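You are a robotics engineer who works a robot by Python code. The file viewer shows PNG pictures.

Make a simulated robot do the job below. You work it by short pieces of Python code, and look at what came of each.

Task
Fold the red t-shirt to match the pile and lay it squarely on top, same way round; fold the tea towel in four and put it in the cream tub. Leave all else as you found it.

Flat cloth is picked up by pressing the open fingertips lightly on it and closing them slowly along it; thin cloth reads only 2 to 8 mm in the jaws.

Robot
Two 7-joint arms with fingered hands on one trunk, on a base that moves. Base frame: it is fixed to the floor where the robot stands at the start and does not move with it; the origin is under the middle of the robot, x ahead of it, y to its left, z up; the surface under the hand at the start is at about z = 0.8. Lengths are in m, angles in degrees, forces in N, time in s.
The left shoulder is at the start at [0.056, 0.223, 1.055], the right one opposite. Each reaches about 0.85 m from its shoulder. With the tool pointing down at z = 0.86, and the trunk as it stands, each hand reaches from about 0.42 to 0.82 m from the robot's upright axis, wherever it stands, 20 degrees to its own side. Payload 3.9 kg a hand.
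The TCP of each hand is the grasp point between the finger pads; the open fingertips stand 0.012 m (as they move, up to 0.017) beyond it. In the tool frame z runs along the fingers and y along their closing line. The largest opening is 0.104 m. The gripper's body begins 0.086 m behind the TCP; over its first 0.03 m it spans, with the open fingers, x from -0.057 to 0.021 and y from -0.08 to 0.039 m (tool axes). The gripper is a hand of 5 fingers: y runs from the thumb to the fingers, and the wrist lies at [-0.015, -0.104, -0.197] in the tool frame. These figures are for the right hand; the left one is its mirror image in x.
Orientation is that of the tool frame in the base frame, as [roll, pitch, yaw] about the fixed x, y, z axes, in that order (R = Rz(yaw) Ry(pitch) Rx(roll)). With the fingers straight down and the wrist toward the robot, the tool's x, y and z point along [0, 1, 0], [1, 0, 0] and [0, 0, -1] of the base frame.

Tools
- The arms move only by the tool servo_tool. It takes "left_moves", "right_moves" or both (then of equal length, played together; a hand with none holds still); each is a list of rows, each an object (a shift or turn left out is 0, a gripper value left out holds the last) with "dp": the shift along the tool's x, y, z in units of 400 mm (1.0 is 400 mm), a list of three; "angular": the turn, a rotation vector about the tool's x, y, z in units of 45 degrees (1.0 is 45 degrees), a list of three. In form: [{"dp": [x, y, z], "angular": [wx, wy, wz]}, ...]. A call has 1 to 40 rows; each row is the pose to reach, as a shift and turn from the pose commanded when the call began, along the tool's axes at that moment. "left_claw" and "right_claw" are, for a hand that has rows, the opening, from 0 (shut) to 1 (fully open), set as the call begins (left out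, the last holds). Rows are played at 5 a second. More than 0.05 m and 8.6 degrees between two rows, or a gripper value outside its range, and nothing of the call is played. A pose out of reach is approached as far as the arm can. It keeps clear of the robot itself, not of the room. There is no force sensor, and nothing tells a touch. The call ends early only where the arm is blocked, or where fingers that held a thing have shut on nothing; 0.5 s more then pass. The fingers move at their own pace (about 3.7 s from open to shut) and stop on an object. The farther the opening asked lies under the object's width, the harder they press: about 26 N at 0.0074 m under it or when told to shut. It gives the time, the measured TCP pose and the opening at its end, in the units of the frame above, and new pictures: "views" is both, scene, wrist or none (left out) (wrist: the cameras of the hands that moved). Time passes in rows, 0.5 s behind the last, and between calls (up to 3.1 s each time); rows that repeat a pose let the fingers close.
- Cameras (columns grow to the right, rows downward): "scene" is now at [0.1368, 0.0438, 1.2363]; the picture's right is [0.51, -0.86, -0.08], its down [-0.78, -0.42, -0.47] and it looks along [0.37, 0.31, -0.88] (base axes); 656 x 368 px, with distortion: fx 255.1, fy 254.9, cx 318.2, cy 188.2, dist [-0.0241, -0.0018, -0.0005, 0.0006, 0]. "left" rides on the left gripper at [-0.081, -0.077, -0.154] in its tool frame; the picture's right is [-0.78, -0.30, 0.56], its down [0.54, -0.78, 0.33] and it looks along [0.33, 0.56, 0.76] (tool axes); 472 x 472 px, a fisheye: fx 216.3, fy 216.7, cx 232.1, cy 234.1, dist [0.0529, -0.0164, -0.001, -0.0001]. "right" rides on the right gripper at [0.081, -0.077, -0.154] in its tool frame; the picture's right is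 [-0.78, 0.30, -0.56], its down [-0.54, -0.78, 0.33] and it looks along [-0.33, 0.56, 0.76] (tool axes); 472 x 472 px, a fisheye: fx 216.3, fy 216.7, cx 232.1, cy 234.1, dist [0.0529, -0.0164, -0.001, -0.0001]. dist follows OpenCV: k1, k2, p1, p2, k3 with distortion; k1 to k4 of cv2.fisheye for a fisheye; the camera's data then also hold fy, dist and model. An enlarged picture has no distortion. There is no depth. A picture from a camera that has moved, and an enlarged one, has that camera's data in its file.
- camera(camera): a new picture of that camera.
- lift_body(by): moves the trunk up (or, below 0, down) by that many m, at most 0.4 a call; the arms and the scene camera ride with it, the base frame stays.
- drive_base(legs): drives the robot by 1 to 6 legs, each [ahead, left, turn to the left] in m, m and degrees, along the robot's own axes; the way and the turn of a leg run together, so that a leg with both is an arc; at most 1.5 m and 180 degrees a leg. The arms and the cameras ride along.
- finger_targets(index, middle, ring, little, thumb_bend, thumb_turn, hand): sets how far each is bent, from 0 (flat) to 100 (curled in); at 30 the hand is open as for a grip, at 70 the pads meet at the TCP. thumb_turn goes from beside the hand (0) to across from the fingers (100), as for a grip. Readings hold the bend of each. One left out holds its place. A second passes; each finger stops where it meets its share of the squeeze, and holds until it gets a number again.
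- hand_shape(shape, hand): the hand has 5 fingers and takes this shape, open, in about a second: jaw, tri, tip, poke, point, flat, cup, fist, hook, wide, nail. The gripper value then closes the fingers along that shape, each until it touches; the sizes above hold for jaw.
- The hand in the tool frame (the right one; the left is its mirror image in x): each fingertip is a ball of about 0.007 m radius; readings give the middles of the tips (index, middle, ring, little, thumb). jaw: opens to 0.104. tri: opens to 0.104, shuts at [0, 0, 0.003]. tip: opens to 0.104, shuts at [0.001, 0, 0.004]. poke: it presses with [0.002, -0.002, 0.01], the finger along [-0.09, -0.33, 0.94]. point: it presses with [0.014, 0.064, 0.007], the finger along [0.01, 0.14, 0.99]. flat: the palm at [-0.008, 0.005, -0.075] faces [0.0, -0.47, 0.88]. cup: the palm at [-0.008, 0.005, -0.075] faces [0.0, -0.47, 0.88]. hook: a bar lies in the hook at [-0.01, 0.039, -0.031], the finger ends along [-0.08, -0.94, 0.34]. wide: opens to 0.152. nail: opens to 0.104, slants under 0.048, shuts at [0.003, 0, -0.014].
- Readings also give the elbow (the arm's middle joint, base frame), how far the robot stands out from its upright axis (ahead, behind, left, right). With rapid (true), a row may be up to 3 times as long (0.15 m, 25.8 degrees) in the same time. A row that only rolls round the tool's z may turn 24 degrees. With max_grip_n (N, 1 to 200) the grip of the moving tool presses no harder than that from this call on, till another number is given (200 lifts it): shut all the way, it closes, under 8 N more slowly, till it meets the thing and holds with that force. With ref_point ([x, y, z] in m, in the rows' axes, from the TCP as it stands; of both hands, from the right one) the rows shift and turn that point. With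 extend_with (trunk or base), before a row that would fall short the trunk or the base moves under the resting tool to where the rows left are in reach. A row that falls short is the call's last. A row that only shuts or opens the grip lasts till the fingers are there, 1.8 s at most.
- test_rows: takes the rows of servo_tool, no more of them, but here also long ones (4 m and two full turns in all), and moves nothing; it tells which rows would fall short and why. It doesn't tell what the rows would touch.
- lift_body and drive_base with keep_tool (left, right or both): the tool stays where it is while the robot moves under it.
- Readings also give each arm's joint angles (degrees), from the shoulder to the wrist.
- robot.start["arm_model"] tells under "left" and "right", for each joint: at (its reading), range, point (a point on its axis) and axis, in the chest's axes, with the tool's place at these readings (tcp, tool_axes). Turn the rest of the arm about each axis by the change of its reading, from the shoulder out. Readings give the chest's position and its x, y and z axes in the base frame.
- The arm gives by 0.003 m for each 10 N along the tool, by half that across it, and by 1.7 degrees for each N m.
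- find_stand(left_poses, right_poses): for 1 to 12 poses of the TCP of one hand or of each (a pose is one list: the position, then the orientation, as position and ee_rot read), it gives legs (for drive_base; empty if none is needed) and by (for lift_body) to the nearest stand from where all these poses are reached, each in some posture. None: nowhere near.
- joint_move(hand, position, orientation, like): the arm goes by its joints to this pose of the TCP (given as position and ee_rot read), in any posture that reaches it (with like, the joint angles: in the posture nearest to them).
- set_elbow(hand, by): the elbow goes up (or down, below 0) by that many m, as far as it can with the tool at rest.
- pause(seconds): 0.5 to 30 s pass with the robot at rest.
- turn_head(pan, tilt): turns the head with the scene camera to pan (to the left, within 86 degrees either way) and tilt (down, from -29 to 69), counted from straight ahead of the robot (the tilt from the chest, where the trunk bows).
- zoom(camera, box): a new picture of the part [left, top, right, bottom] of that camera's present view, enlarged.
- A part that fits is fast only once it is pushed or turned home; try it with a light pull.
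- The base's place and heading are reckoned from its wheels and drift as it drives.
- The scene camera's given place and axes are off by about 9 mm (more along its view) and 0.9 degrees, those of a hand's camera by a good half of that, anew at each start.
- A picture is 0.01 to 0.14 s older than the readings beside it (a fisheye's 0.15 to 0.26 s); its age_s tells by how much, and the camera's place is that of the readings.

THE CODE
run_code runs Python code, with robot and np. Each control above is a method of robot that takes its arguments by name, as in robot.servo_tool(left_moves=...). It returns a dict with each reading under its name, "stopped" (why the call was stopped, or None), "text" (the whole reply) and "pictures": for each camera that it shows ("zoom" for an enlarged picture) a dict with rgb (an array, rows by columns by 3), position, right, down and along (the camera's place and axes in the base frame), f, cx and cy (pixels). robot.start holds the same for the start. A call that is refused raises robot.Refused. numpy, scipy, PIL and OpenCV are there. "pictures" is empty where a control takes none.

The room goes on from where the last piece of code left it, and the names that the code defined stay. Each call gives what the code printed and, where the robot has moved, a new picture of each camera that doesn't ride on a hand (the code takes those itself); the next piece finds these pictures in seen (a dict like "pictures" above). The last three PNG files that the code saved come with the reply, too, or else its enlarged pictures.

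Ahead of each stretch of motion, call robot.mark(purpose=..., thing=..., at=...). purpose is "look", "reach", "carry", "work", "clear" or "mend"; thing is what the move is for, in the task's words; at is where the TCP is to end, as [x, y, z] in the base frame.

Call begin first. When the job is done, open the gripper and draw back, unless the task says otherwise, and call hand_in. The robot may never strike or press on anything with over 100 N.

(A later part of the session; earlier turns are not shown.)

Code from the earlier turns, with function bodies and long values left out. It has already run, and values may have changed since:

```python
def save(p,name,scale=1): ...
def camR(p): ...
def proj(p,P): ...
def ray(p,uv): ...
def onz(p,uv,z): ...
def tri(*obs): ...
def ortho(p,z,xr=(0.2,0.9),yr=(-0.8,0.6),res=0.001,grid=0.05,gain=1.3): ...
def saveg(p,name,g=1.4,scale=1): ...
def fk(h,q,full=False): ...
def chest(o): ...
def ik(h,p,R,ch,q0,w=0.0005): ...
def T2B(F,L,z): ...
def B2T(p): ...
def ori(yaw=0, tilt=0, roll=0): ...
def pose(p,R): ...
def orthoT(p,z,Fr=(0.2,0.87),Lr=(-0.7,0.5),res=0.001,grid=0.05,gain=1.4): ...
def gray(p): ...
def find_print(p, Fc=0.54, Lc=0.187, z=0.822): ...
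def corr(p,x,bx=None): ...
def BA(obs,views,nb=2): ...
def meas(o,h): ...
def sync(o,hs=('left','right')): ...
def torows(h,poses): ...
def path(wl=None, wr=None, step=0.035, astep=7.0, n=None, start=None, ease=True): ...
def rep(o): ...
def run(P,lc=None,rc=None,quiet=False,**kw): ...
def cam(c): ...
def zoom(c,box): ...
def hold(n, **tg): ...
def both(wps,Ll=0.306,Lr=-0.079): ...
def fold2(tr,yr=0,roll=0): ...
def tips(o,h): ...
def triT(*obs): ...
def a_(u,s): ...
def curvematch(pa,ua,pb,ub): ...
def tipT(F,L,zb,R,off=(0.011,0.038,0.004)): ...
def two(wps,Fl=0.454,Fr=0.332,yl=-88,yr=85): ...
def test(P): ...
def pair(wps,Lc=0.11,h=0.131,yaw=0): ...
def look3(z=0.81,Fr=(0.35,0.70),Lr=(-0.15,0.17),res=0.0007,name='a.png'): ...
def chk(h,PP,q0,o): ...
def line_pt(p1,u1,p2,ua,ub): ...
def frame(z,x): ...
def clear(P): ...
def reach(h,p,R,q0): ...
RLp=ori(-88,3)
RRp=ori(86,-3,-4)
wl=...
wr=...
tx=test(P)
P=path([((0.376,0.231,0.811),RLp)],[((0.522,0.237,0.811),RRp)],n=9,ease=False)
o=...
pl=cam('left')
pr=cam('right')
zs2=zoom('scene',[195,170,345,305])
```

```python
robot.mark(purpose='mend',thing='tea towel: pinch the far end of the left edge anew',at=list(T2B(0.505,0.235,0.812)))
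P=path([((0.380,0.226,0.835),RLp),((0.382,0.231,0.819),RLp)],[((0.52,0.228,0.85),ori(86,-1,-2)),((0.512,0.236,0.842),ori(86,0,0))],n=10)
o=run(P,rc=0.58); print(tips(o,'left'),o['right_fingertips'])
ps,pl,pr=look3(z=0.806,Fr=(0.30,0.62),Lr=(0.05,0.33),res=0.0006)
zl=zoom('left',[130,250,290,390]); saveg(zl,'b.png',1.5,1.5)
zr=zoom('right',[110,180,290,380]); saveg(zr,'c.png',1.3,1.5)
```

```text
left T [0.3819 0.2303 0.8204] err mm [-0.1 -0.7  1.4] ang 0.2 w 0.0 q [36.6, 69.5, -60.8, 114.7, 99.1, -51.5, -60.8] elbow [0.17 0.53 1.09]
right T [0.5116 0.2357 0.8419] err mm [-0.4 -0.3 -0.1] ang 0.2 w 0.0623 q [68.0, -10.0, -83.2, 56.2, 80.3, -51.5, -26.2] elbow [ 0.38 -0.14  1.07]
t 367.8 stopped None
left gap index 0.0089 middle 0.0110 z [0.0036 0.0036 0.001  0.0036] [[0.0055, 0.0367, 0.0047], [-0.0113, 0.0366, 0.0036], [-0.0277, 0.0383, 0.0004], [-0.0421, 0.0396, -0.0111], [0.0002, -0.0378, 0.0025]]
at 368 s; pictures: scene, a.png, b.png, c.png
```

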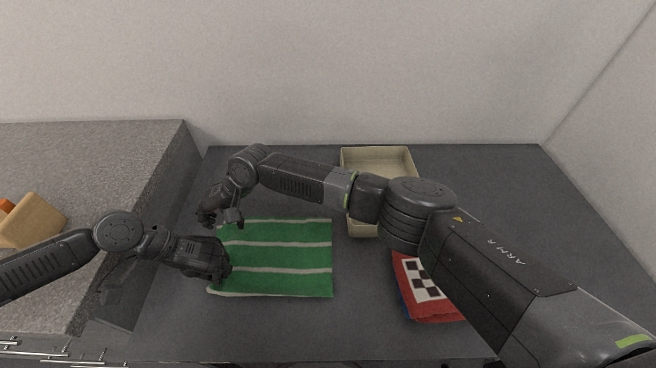

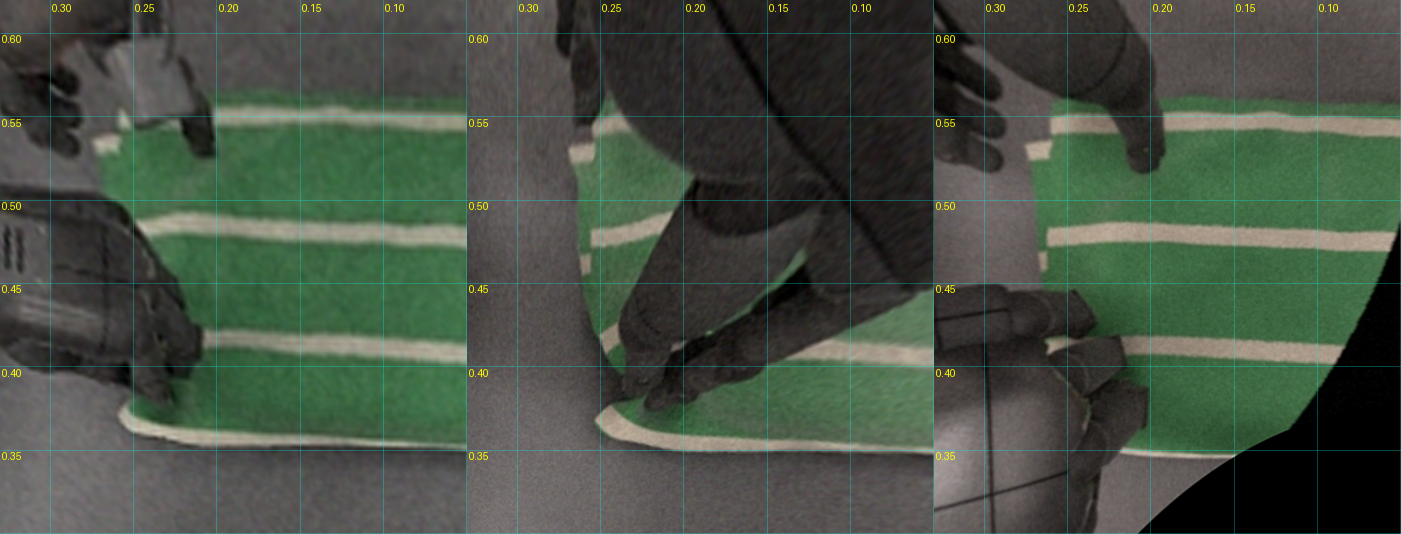

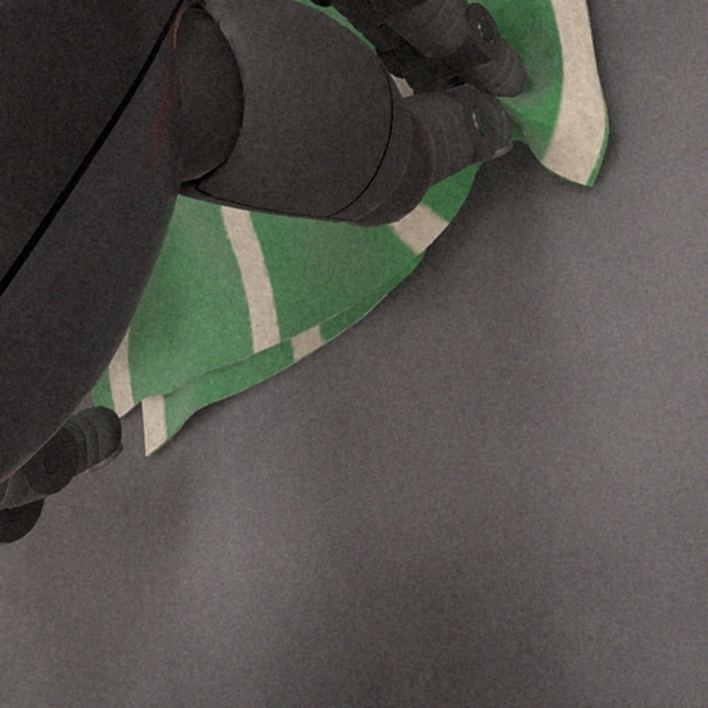

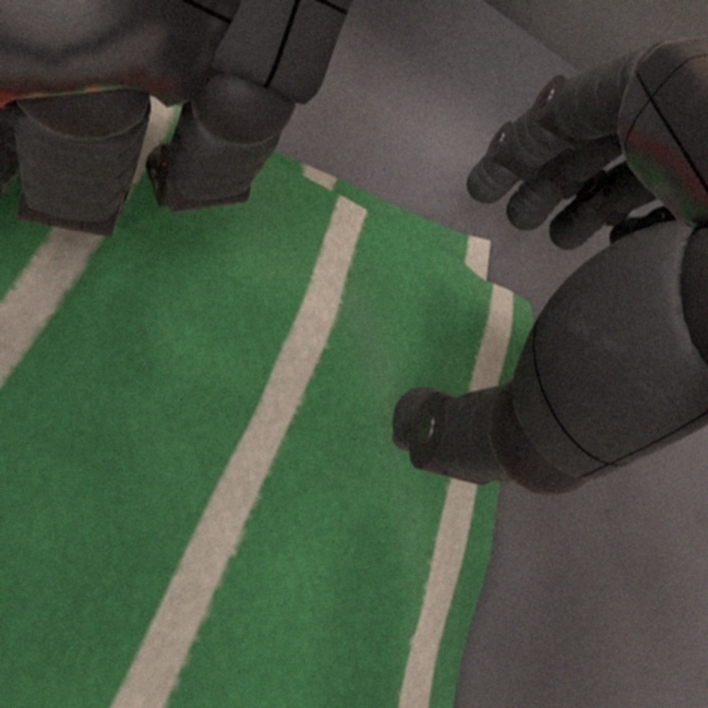

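```python
RRp=ori(86,0,0)
o=run(path(None,[((0.507,0.2445,0.811),RRp)],step=0.008))
o=run(hold(11,right=(0.507,0.2435,0.8105)),rc=0.0); print(tips(o,'left'),tips(o,'right')); print(o['right_fingertips'])
zl=zoom('left',[130,250,290,390]); saveg(zl,'b.png',1.5,1.5)
zr=zoom('right',[110,180,290,380]); saveg(zr,'c.png',1.3,1.5)
```

```text
left T [0.3817 0.2305 0.8204] err mm [-0.3 -0.5  1.4] ang 0.2 w 0.0 q [36.6, 69.5, -60.8, 114.7, 99.1, -51.5, -60.8] elbow [0.17 0.53 1.09]
right T [0.5068 0.2442 0.8128] err mm [-0.2 -0.3  1.8] ang 0.2 w 0.0608 q [65.1, -12.7, -83.8, 51.4, 79.4, -49.3, -28.9] elbow [ 0.37 -0.13  1.06]
t 369.8 stopped None
left T [0.3817 0.2303 0.8198] err mm [-0.3 -0.7  0.8] ang 0.2 w 0.0 q [36.5, 69.3, -60.8, 114.5, 99.1, -51.5, -60.8] elbow [0.17 0.53 1.09]
right T [0.5067 0.2441 0.8147] err mm [-0.3  0.6  4.2] ang 0.5 w 0.0 q [65.1, -12.3, -83.7, 52.0, 79.3, -49.1, -28.8] elbow [ 0.37 -0.13  1.06]
t 375.0 stopped None
left gap index 0.0089 middle 0.0110 z [0.0036 0.0036 0.001  0.0036] right gap index 0.0171 middle 0.0166 z [0.0037 0.0052 0.0007 0.0042]
[[0.0059, 0.0037, 0.0037], [-0.0069, 0.0032, 0.0052], [-0.0271, 0.0, 0.0007], [-0.0422, 0.0011, -0.012], [0.0014, -0.0134, 0.0042]]
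at 375 s; pictures: scene, b.png, c.png
```

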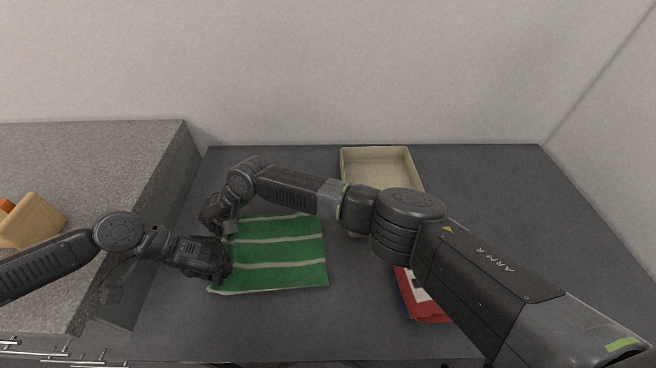

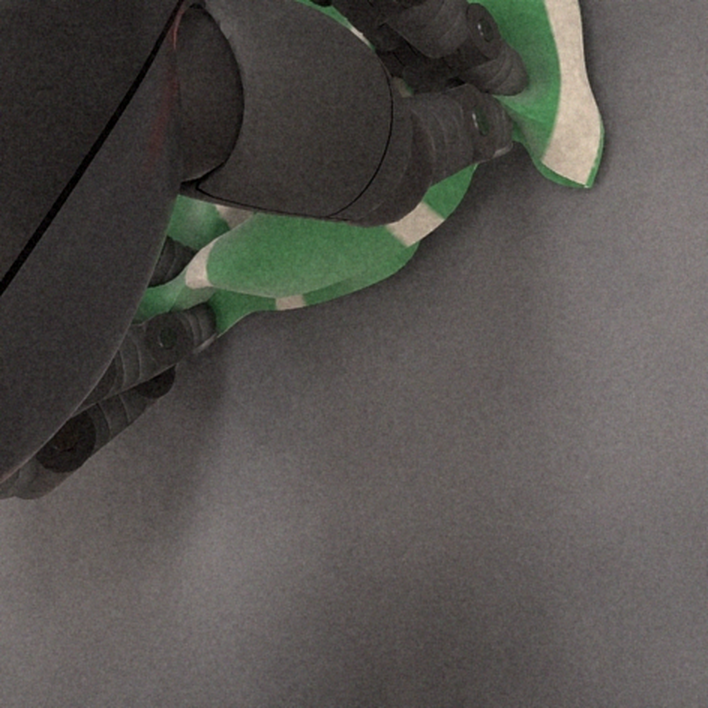

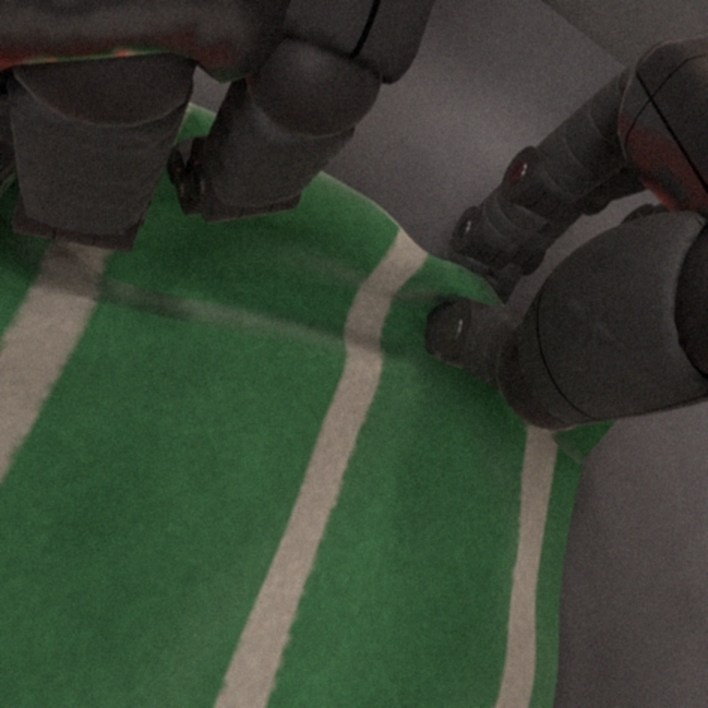

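```python
robot.mark(purpose='work',thing='tea towel: second fold',at=list(T2B(0.692,-0.14,0.826)))
wl=[((0.383,0.226,0.85),RLp),((0.40,0.16,0.95),ori(-88,2)),((0.44,0.06,1.05),ori(-88,2)),((0.50,0.02,1.11),ori(-88,2))]
wr=[((0.508,0.236,0.85),RRp),((0.525,0.167,0.95),ori(86,0,0)),((0.565,0.065,1.05),ori(86,0,-2)),((0.625,0.025,1.11),ori(86,0,-4))]
P=path(wl,wr,step=0.025)
tx=test(P); print(tx[:30],len(P['right']))
if 'every row is in reach' in tx:
    o=run(P); print(tips(o,'left'),tips(o,'right'))
    pl=cam('left'); pr=cam('right'); saveg(pl,'b.png',1.4,2); saveg(pr,'c.png',1.3,2)
    zs2=zoom('scene',[220,70,420,250]); saveg(zs2,'a.png',1.4,1.5)
```

```text
every row is in reach
left fin 20
left T [0.5005 0.0182 1.1102] err mm [ 0.5 -1.8  0.2] ang 0.2 w 0.0 q [82.7, 27.1, -57.5, 96.6, 98.6, -82.1, -19.7] elbow [0.38 0.36 1.16]
right T [0.6249 0.0234 1.1097] err mm [-0.1 -1.6 -0.3] ang 0.2 w 0.0 q [92.9, 14.2, -68.9, 62.5, 101.1, -77.8, -39.0] elbow [ 0.41 -0.28  1.21]
t 379.9 stopped None
left gap index 0.0089 middle 0.0110 z [0.0036 0.0036 0.001  0.0036] right gap index 0.0171 middle 0.0166 z [ 0.0037  0.0052 -0.0007  0.0042]
at 381 s; pictures: scene, b.png, c.png, a.png
```

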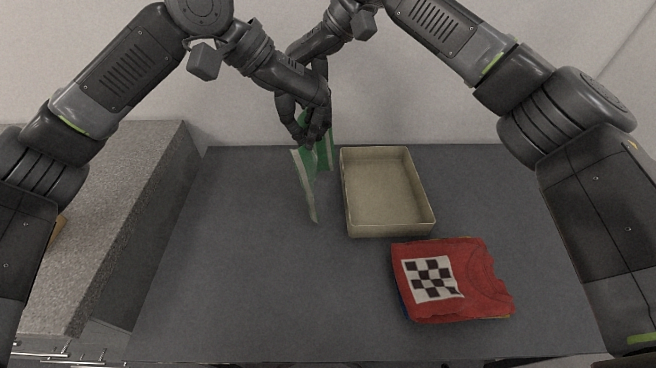

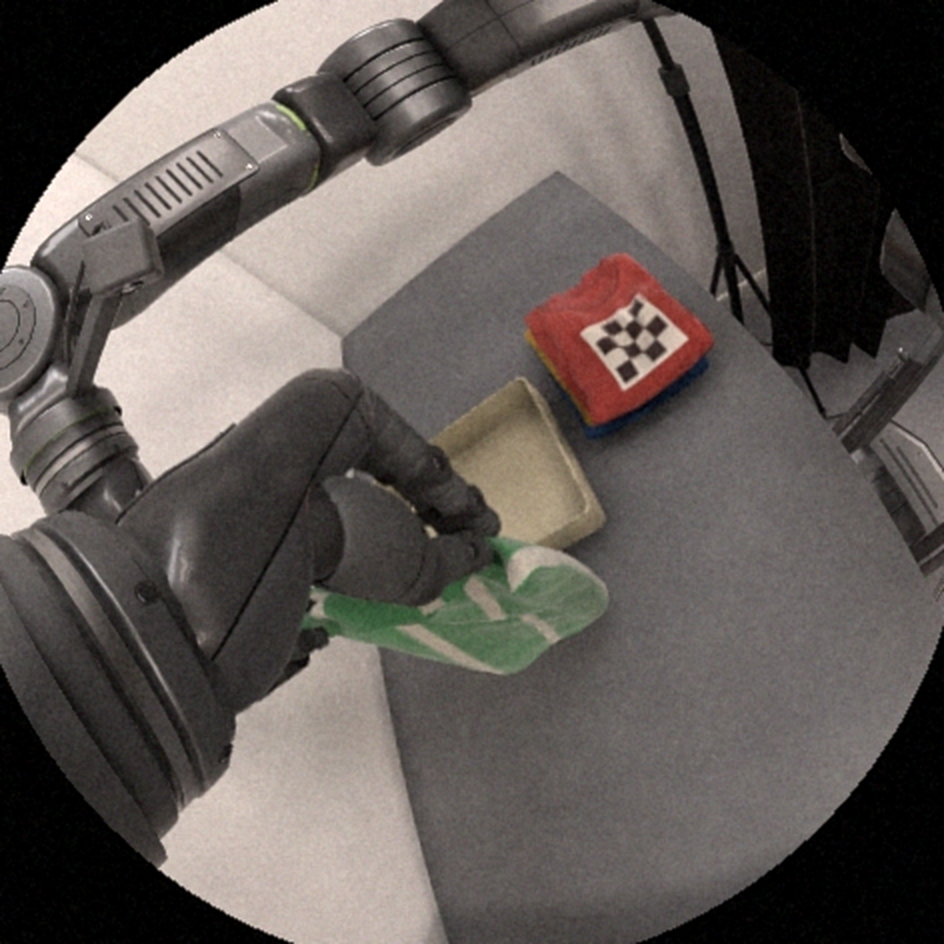

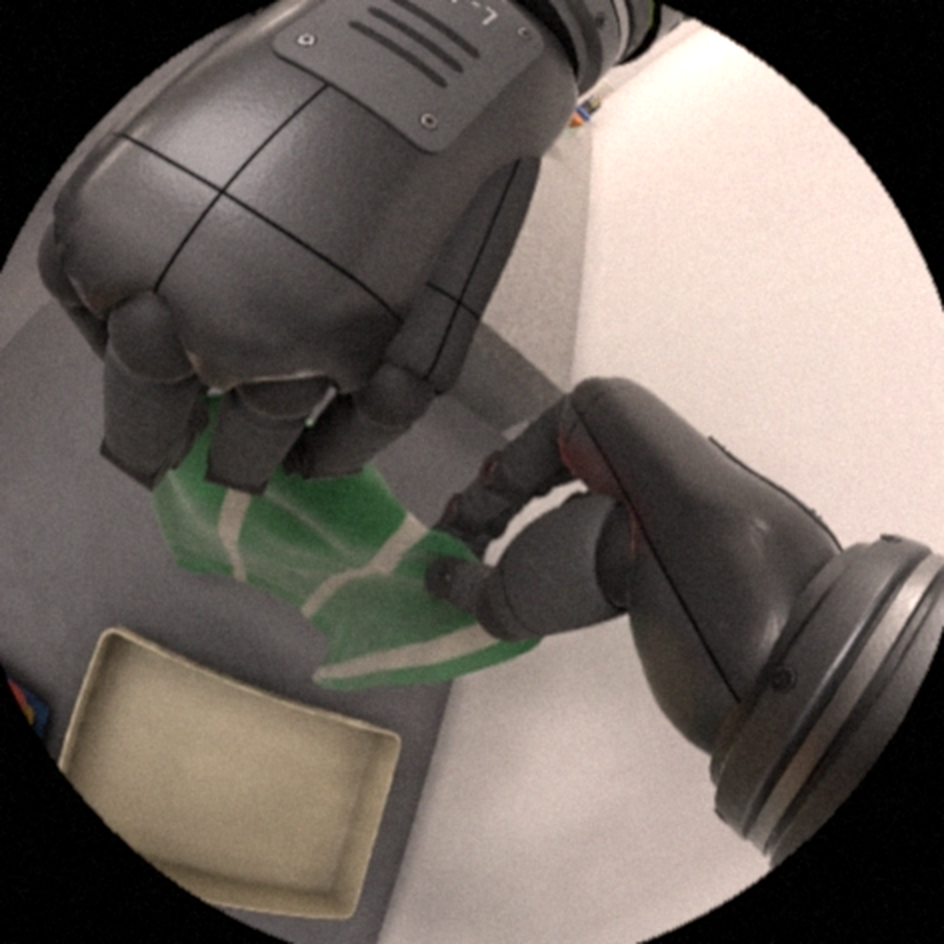

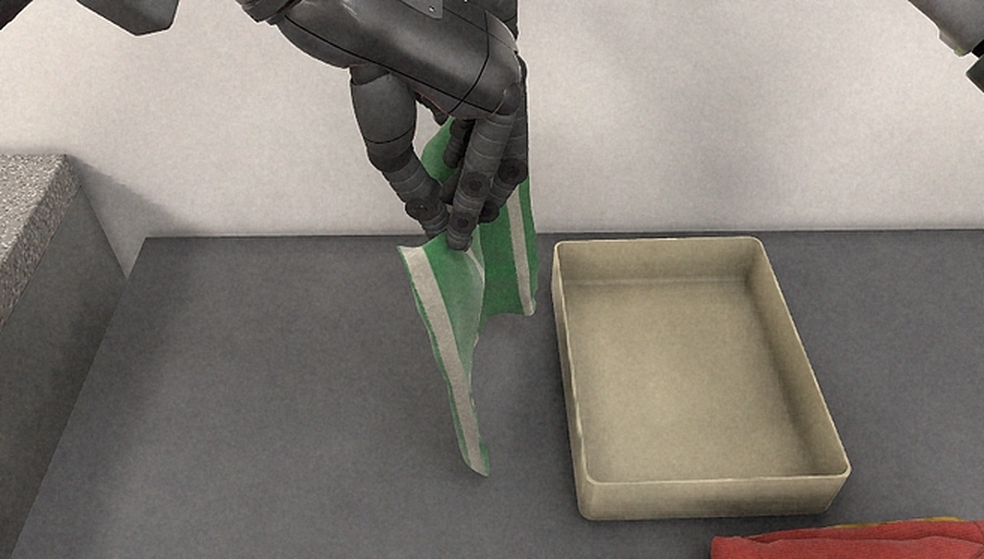

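```python
zr=zoom('right',[60,220,280,360]); saveg(zr,'c.png',1.3,1.5)
zl=zoom('left',[150,240,320,360]); saveg(zl,'b.png',1.5,1.5)
zs3=zoom('scene',[280,120,360,232]); saveg(zs3,'a.png',1.4,1.5)
print('far s1',triT((zs2,a_((529,314),1.5)),(pr,a_((318,678),2))))
print('near',triT((zs2,a_((486,475),1.5)),(pl,a_((606,605),2))))
for z in (0.85,0.865):
    print([B2T(onz(pr,a_(u,2),z)).round(3) for u in [(180,568),(241,579),(304,612),(328,645),(315,680)]])
    print([B2T(onz(pl,a_(u,2),z)).round(3) for u in [(606,605),(556,640),(505,672)]])
```

```text
far s1 (array([ 0.674, -0.04 ,  0.868]), array([0.0011, 0.0011]))
near (array([0.528, 0.003, 0.824]), array([0.0021, 0.0021]))
[array([ 0.527, -0.   ,  0.85 ]), array([0.58 , 0.017, 0.85 ]), array([0.646, 0.015, 0.85 ]), array([ 0.679, -0.005,  0.85 ]), array([ 0.679, -0.041,  0.85 ])]
[array([0.52 , 0.011, 0.85 ]), array([0.581, 0.022, 0.85 ]), array([0.647, 0.033, 0.85 ])]
[array([ 0.527, -0.002,  0.865]), array([0.578, 0.014, 0.865]), array([0.642, 0.012, 0.865]), array([ 0.674, -0.007,  0.865]), array([ 0.673, -0.041,  0.865])]
[array([0.517, 0.014, 0.865]), array([0.575, 0.025, 0.865]), array([0.639, 0.036, 0.865])]
at 382 s; pictures: c.png, b.png, a.png
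```

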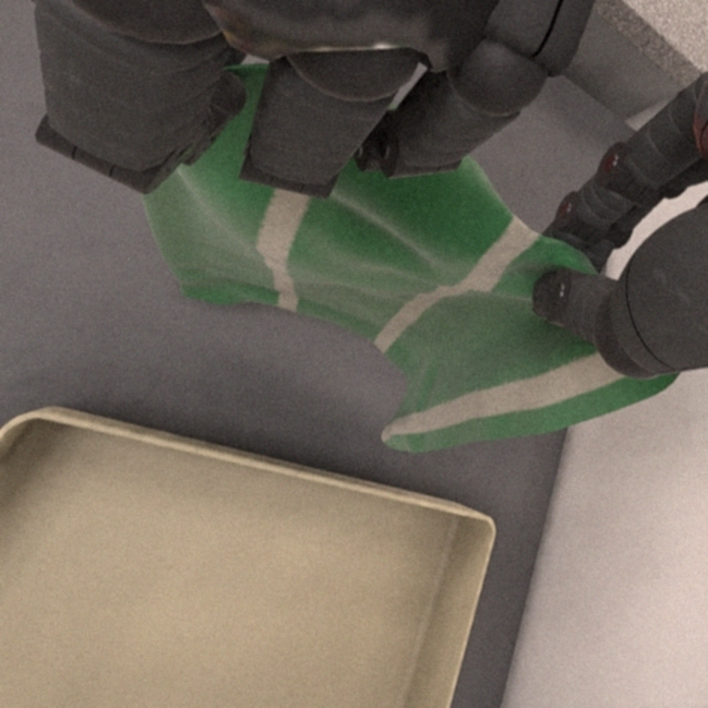

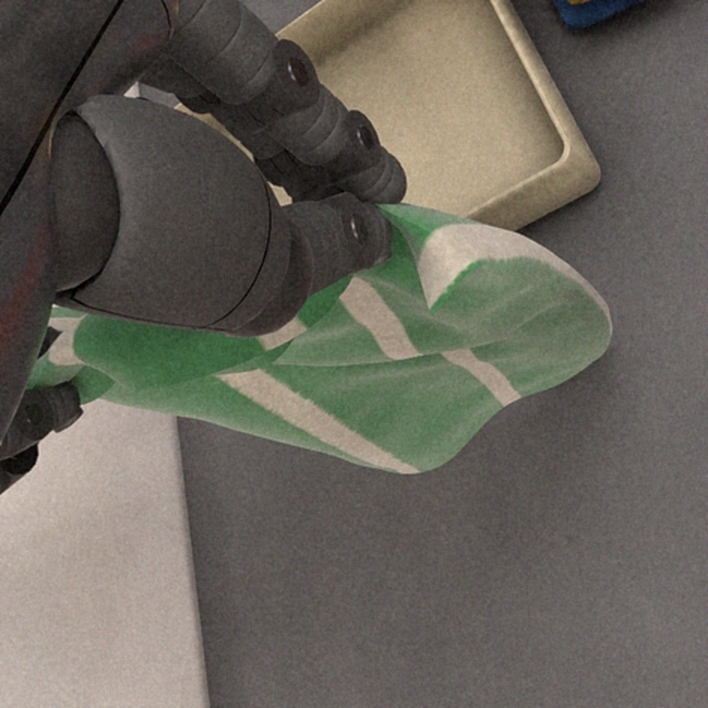

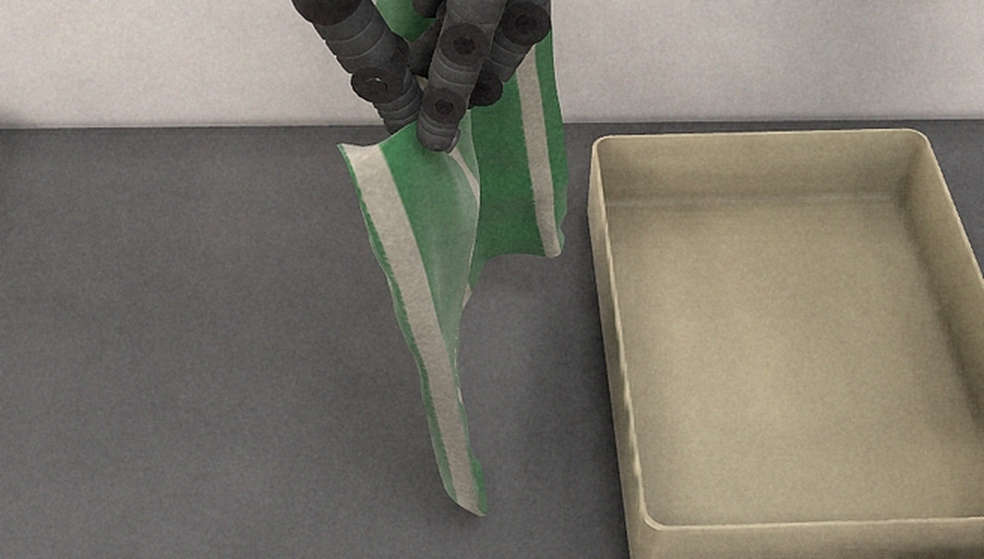

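```python
wl=[((0.535,-0.005,1.158),ori(-88,3)),((0.565,-0.095,1.168),ori(-88,4))]
wr=[((0.658,0.0,1.135),ori(92,0,-7)),((0.688,-0.09,1.138),ori(96,0,-10))]
P=path(wl,wr,step=0.018)
tx=test(P); print(tx[:200],len(P['right']))
if 'every row is in reach' in tx:
    o=run(P); print(tips(o,'left'),tips(o,'right'))
    robot.pause(seconds=0.6)
    zr=zoom('right',[60,220,280,400]); saveg(zr,'c.png',1.3,1.5)
    zl=zoom('left',[150,220,330,360]); saveg(zl,'b.png',1.5,1.5)
    zs3=zoom('scene',[310,90,440,245]); saveg(zs3,'a.png',1.4,1.5)
```

```text
every row is in reach
left fingertips at the last pose, as now bent (base frame): [[0.567, -0.005, 1.164], [0.583, -0.004, 1.164], [0.601, 0.004, 1.167], [0.615, 0.006, 1.18], [0.574, 0.005, 1.164]]
r 12
left T [ 0.5652 -0.0971  1.1673] err mm [ 0.2 -2.1 -0.7] ang 0.2 w 0.0 q [93.8, 4.3, -59.6, 64.2, 97.5, -82.0, -26.7] elbow [0.41 0.24 1.22]
right T [ 0.6877 -0.0909  1.1378] err mm [-0.3 -0.9 -0.2] ang 0.3 w 0.0 q [97.5, 14.9, -65.5, 38.4, 105.2, -89.9, -71.5] elbow [ 0.4  -0.28  1.24]
t 385.3 stopped None
left gap index 0.0089 middle 0.0110 z [0.0036 0.0036 0.001  0.0036] right gap index 0.0150 middle 0.0145 z [ 0.0037  0.0052 -0.0002  0.0038]
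at 387 s; pictures: scene, c.png, b.png, a.png
```

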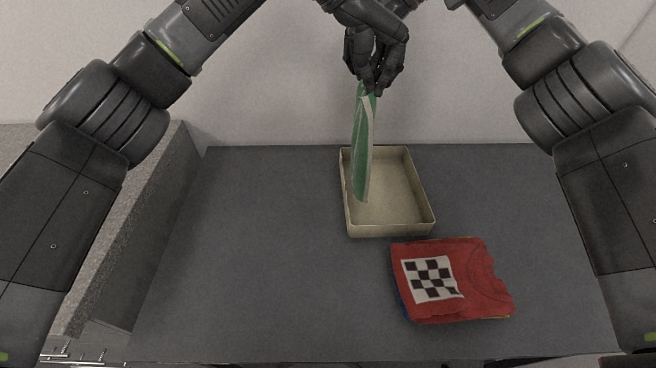

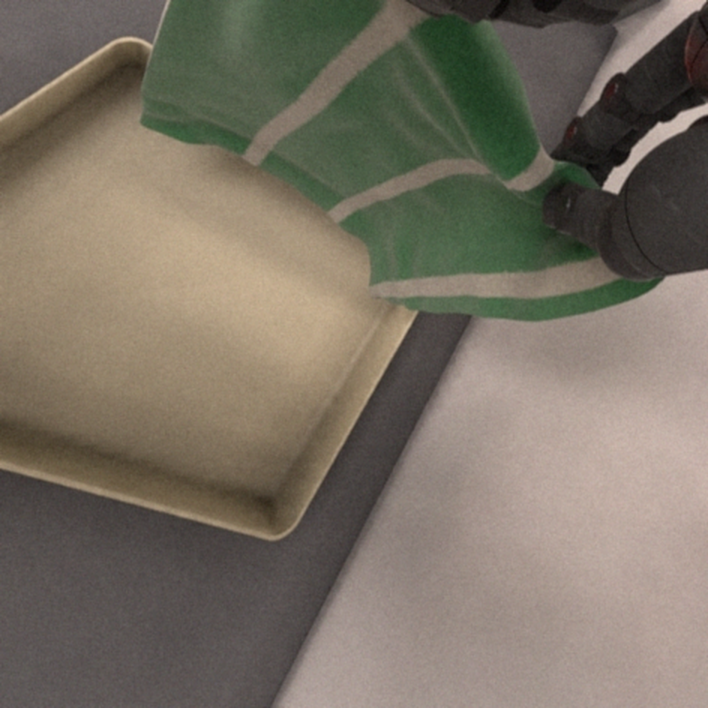

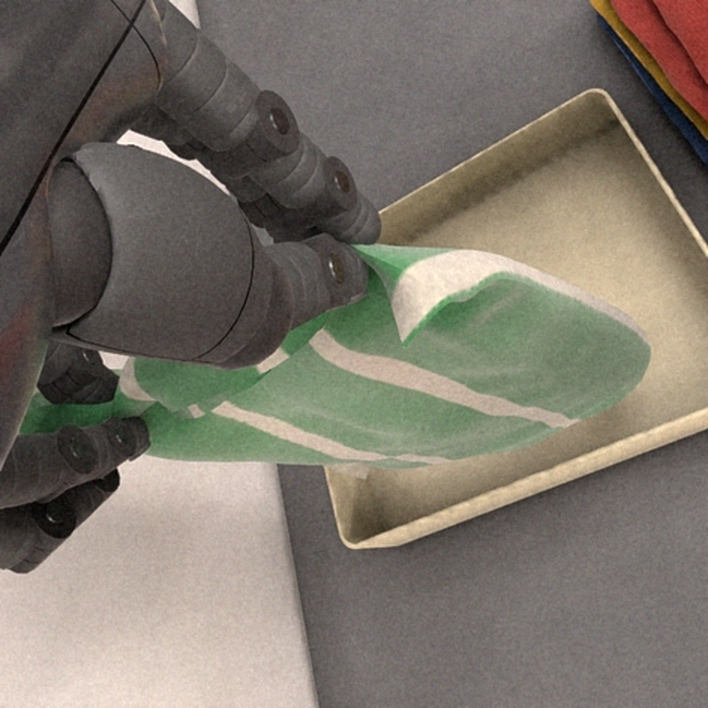

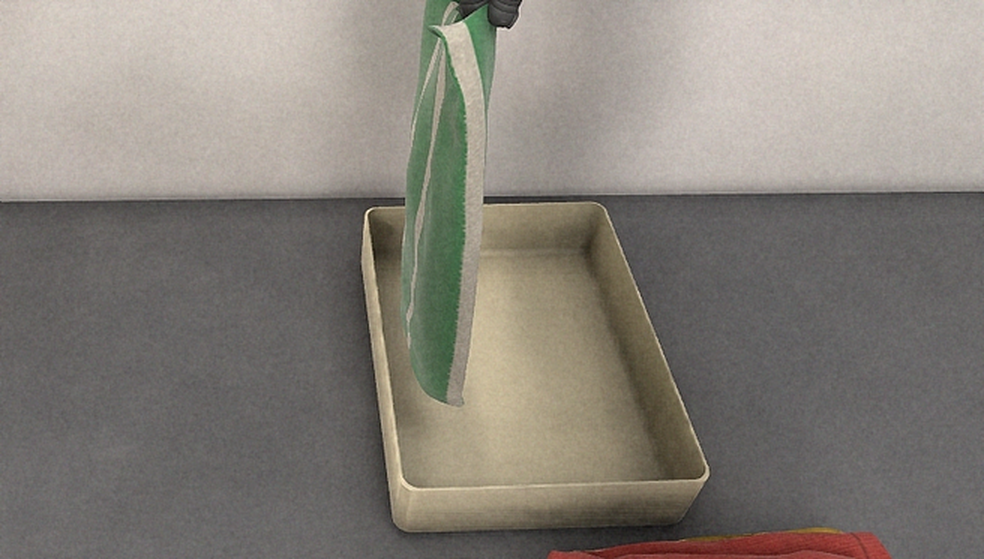

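```python
print('near corner',triT((zs3,a_((462,405),1.5)),(zr,a_((142,123),1.5))))
print('near corner L',triT((zs3,a_((452,404),1.5)),(zl,a_((650,352),1.5))))
print('s3 inner',triT((zs3,a_((409,348),1.5)),(zl,a_((562,424),1.5))))
for z in (0.88,0.895):
    print([B2T(onz(zr,a_(u,1.5),z)).round(3) for u in [(142,123),(252,162),(335,220),(366,250),(372,292)]])
    print([B2T(onz(zl,a_((u),1.5),z)).round(3) for u in [(650,352),(562,424),(435,462),(350,472)]])
print([B2T(onz(zs3,a_(u,1.5),0.861)).round(3) for u in [(404,486),(707,477),(603,204),(367,210)]])
```

```text
near corner (array([ 0.543, -0.119,  0.89 ]), array([0.0006, 0.0006]))
near corner L (array([ 0.545, -0.112,  0.888]), array([0.0014, 0.0014]))
s3 inner (array([ 0.609, -0.094,  0.874]), array([0.002, 0.002]))
[array([ 0.542, -0.117,  0.88 ]), array([ 0.604, -0.101,  0.88 ]), array([ 0.675, -0.104,  0.88 ]), array([ 0.708, -0.11 ,  0.88 ]), array([ 0.732, -0.132,  0.88 ])]
[array([ 0.546, -0.112,  0.88 ]), array([ 0.608, -0.095,  0.88 ]), array([ 0.69 , -0.101,  0.88 ]), array([ 0.751, -0.114,  0.88 ])]
[array([ 0.544, -0.119,  0.895]), array([ 0.604, -0.104,  0.895]), array([ 0.672, -0.106,  0.895]), array([ 0.704, -0.112,  0.895]), array([ 0.727, -0.134,  0.895])]
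[array([ 0.544, -0.109,  0.895]), array([ 0.603, -0.092,  0.895]), array([ 0.683, -0.098,  0.895]), array([ 0.742, -0.111,  0.895])]
[array([ 0.498, -0.078,  0.861]), array([ 0.501, -0.282,  0.861]), array([ 0.781, -0.28 ,  0.861]), array([ 0.779, -0.074,  0.861])]
at 387 s; pictures: none, as the robot has not moved
```

```python
R1=[(-0.087,1.10),(-0.088,1.066),(-0.118,1.047),(-0.165,1.012),(-0.215,0.965),(-0.243,0.922)]
wr=[((0.683,L,z),ori(96-i*0.8,0,-10)) for i,(L,z) in enumerate(R1)]
wl=[((0.560,L-0.005-0.002*min(i,2)+0.002*max(i-3,0),z+0.029),ori(-88,4+i*1.2)) for i,(L,z) in enumerate(R1)]
P=path(wl,wr,step=0.016)
tx=test(P); print(tx[:200],len(P['right']))
if 'every row is in reach' in tx:
    o=run(P); print(tips(o,'left'),tips(o,'right'))
    pl=cam('left'); pr=cam('right'); saveg(pl,'b.png',1.4,2); saveg(pr,'c.png',1.3,2)
    zs3=zoom('scene',[325,130,450,245]); saveg(zs3,'a.png',1.4,1.5)
```

```text
every row is in reach
left fingertips at the last pose, as now bent (base frame): [[0.587, -0.157, 0.947], [0.603, -0.156, 0.947], [0.621, -0.148, 0.95], [0.635, -0.144, 0.963], [0.594, -0.146, 0.946] 22
left T [ 0.5603 -0.249   0.9505] err mm [ 0.3 -1.  -0.5] ang 0.4 w 0.0 q [81.1, -12.8, -84.3, 46.4, 105.1, -49.4, -40.1] elbow [0.39 0.14 1.14]
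right T [ 0.6821 -0.2436  0.9209] err mm [-0.9 -0.6 -1.1] ang 0.2 w 0.0 q [74.6, 32.5, -64.2, 45.2, 104.5, -78.5, -89.5] elbow [ 0.36 -0.38  1.12]
t 392.1 stopped None
left gap index 0.0089 middle 0.0100 z [0.0036 0.005  0.001  0.0036] right gap index 0.0162 middle 0.0130 z [ 0.0043  0.0044 -0.0002  0.0032]
at 392 s; pictures: scene, b.png, c.png, a.png
```

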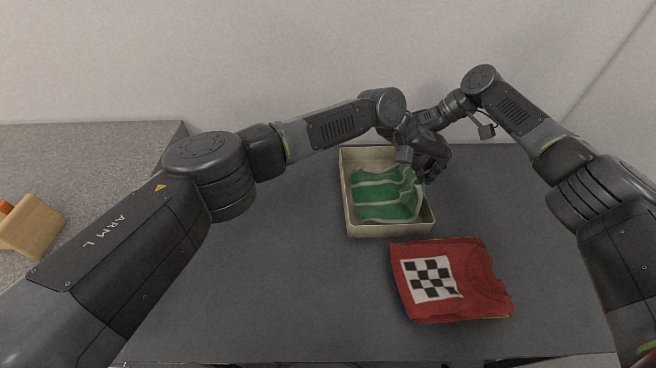

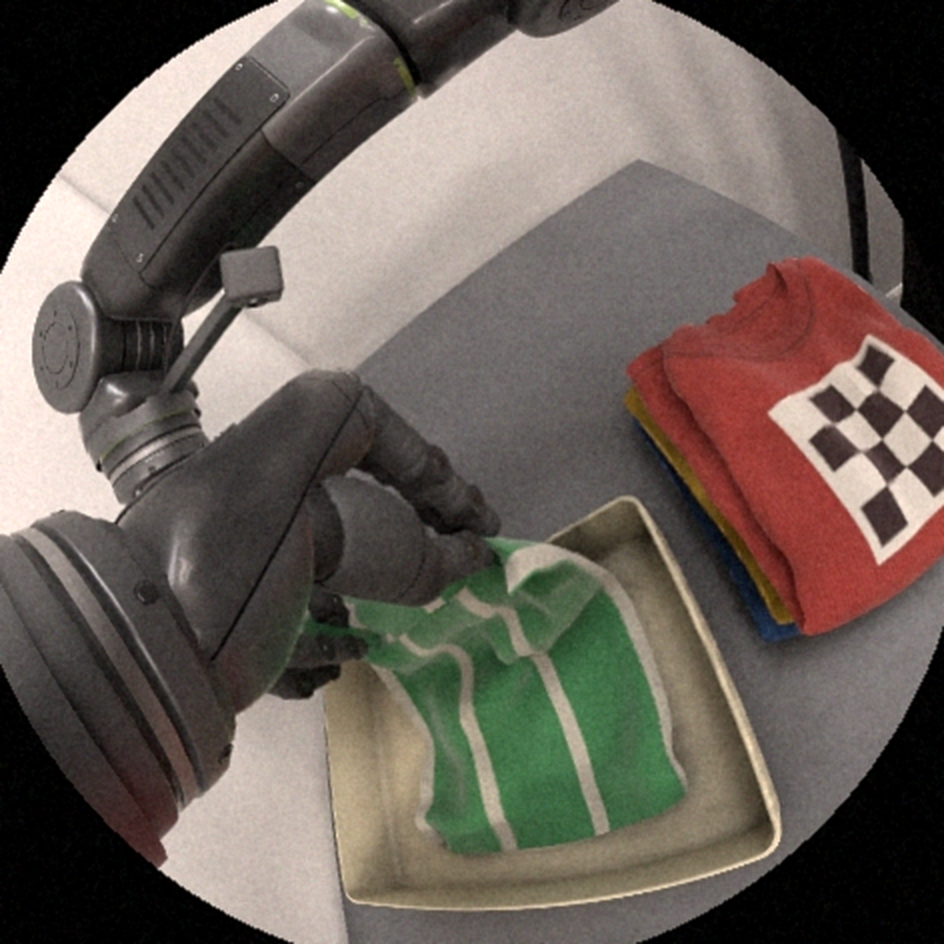

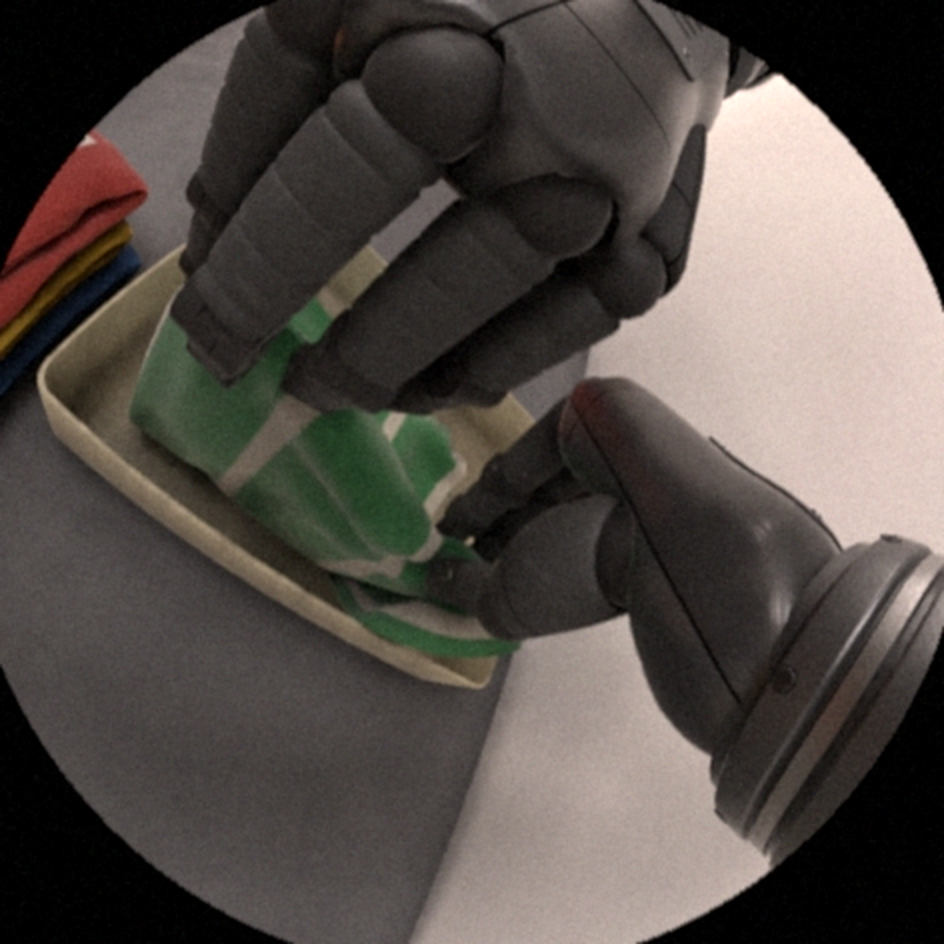

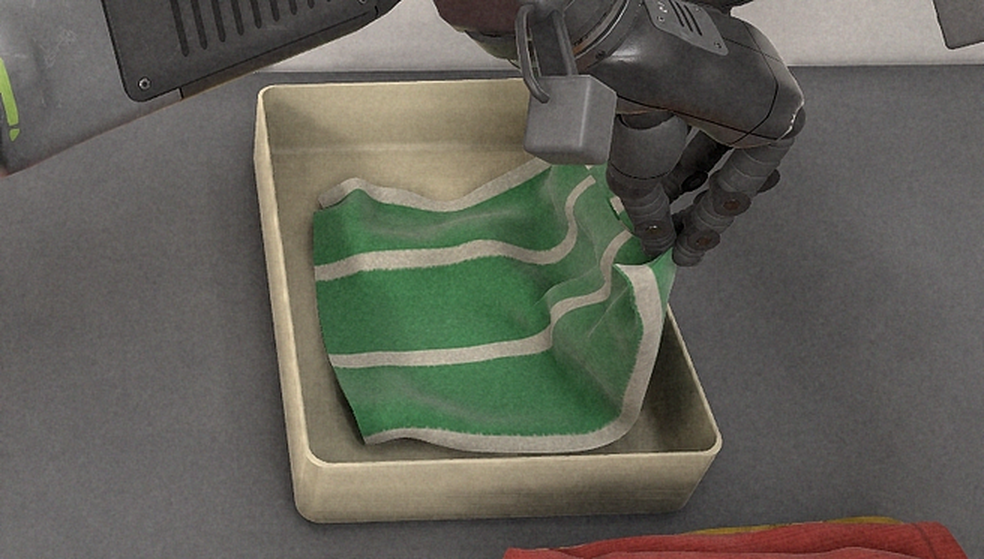

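```python
zl=zoom('left',[165,300,355,445]); saveg(zl,'b.png',1.5,1.5)
zs3=zoom('scene',[342,158,402,200]); saveg(zs3,'c.png',1.4,1.5)
ps,pl,pr=look3(z=0.812,Fr=(0.47,0.81),Lr=(-0.31,-0.04),res=0.0006)
```

```text
at 392 s; pictures: b.png, c.png, a.png
```

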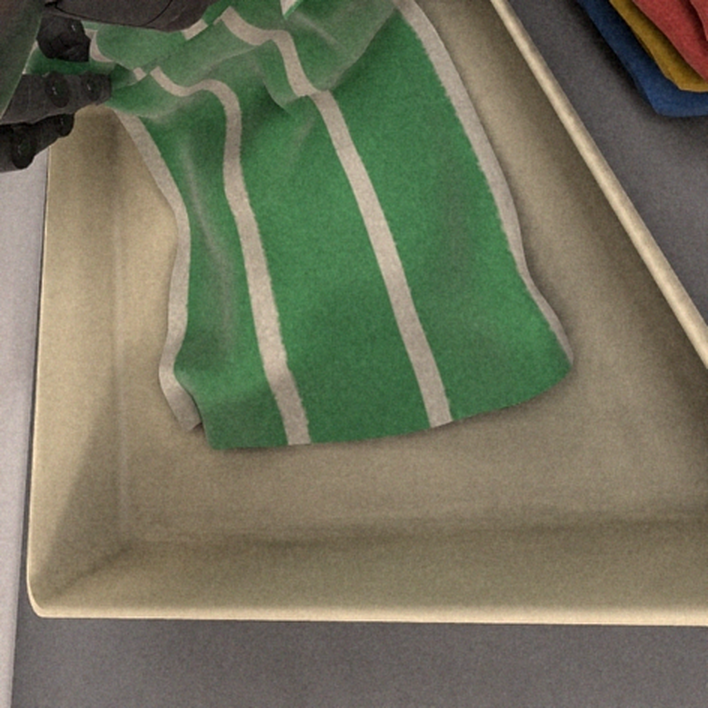

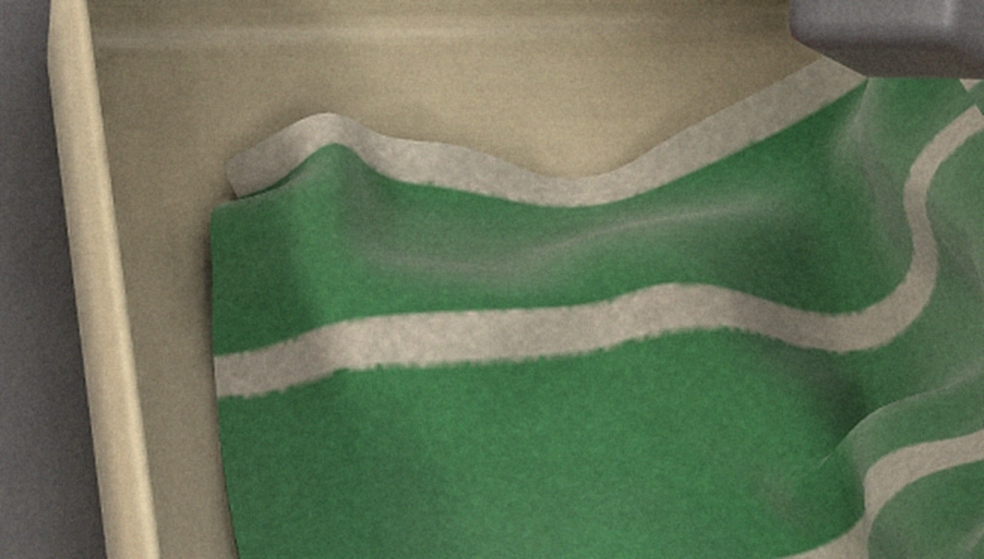

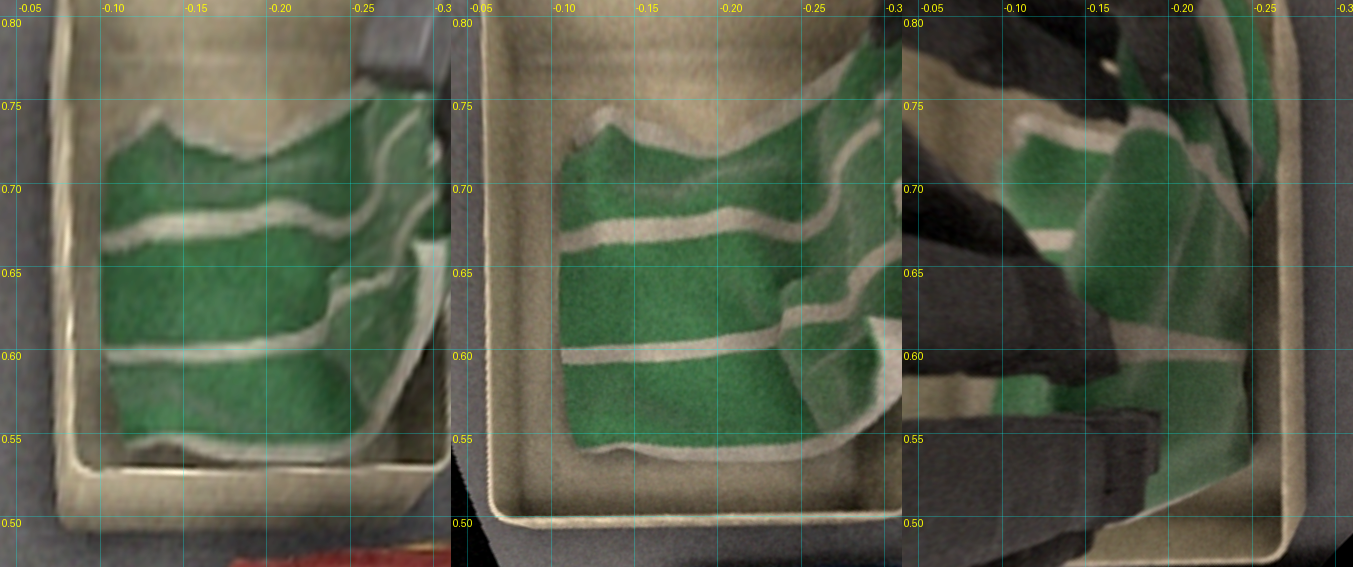

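```python
R1=[(0.686,-0.205,0.985),(0.694,-0.145,1.055),(0.702,-0.102,1.10)]
wr=[((F,L,z),ori(y,t,-10)) for (F,L,z),y,t in zip(R1,(96,102,109),(0,-2,-5))]
wl=[((F-0.1225,L-0.006,z+0.033),ori(-88,t)) for (F,L,z),t in zip(R1,(8,6,4))]
P=path(wl,wr,step=0.02)
tx=test(P); print(tx[:200],len(P['right']))
if 'every row is in reach' in tx:
    robot.mark(purpose='mend',thing='tea towel: lay the lower half again, without the tucked edge',at=list(T2B(*R1[-1])))
    o=run(P); print(tips(o,'left'),tips(o,'right'))
    robot.pause(seconds=0.5)
    zr=zoom('right',[60,220,280,400]); saveg(zr,'c.png',1.3,1.5)
    zl=zoom('left',[150,220,330,360]); saveg(zl,'b.png',1.5,1.5)
    zs3=zoom('scene',[310,90,440,245]); saveg(zs3,'a.png',1.4,1.5)
```

```text
every row is in reach
left fingertips at the last pose, as now bent (base frame): [[0.583, -0.016, 1.129], [0.599, -0.014, 1.128], [0.617, -0.007, 1.132], [0.632, -0.005, 1.145], [0.59, -0.005, 1.129] 15
left T [ 0.5799 -0.1091  1.1337] err mm [ 0.4 -1.1  0.7] ang 0.2 w 0.0 q [100.9, 5.6, -80.0, 60.7, 114.4, -69.1, -33.1] elbow [0.41 0.24 1.25]
right T [ 0.7003 -0.103   1.0993] err mm [-1.7 -1.  -0.7] ang 0.2 w 0.0 q [100.7, 0.2, -65.6, 5.3, 100.5, -98.7, -100.9] elbow [ 0.41 -0.2   1.25]
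t 395.8 stopped None
left gap index 0.0089 middle 0.0100 z [0.0036 0.005  0.001  0.0036] right gap index 0.0149 middle 0.0124 z [ 0.0042  0.0044 -0.0002  0.0034]
at 397 s; pictures: scene, c.png, b.png, a.png
```

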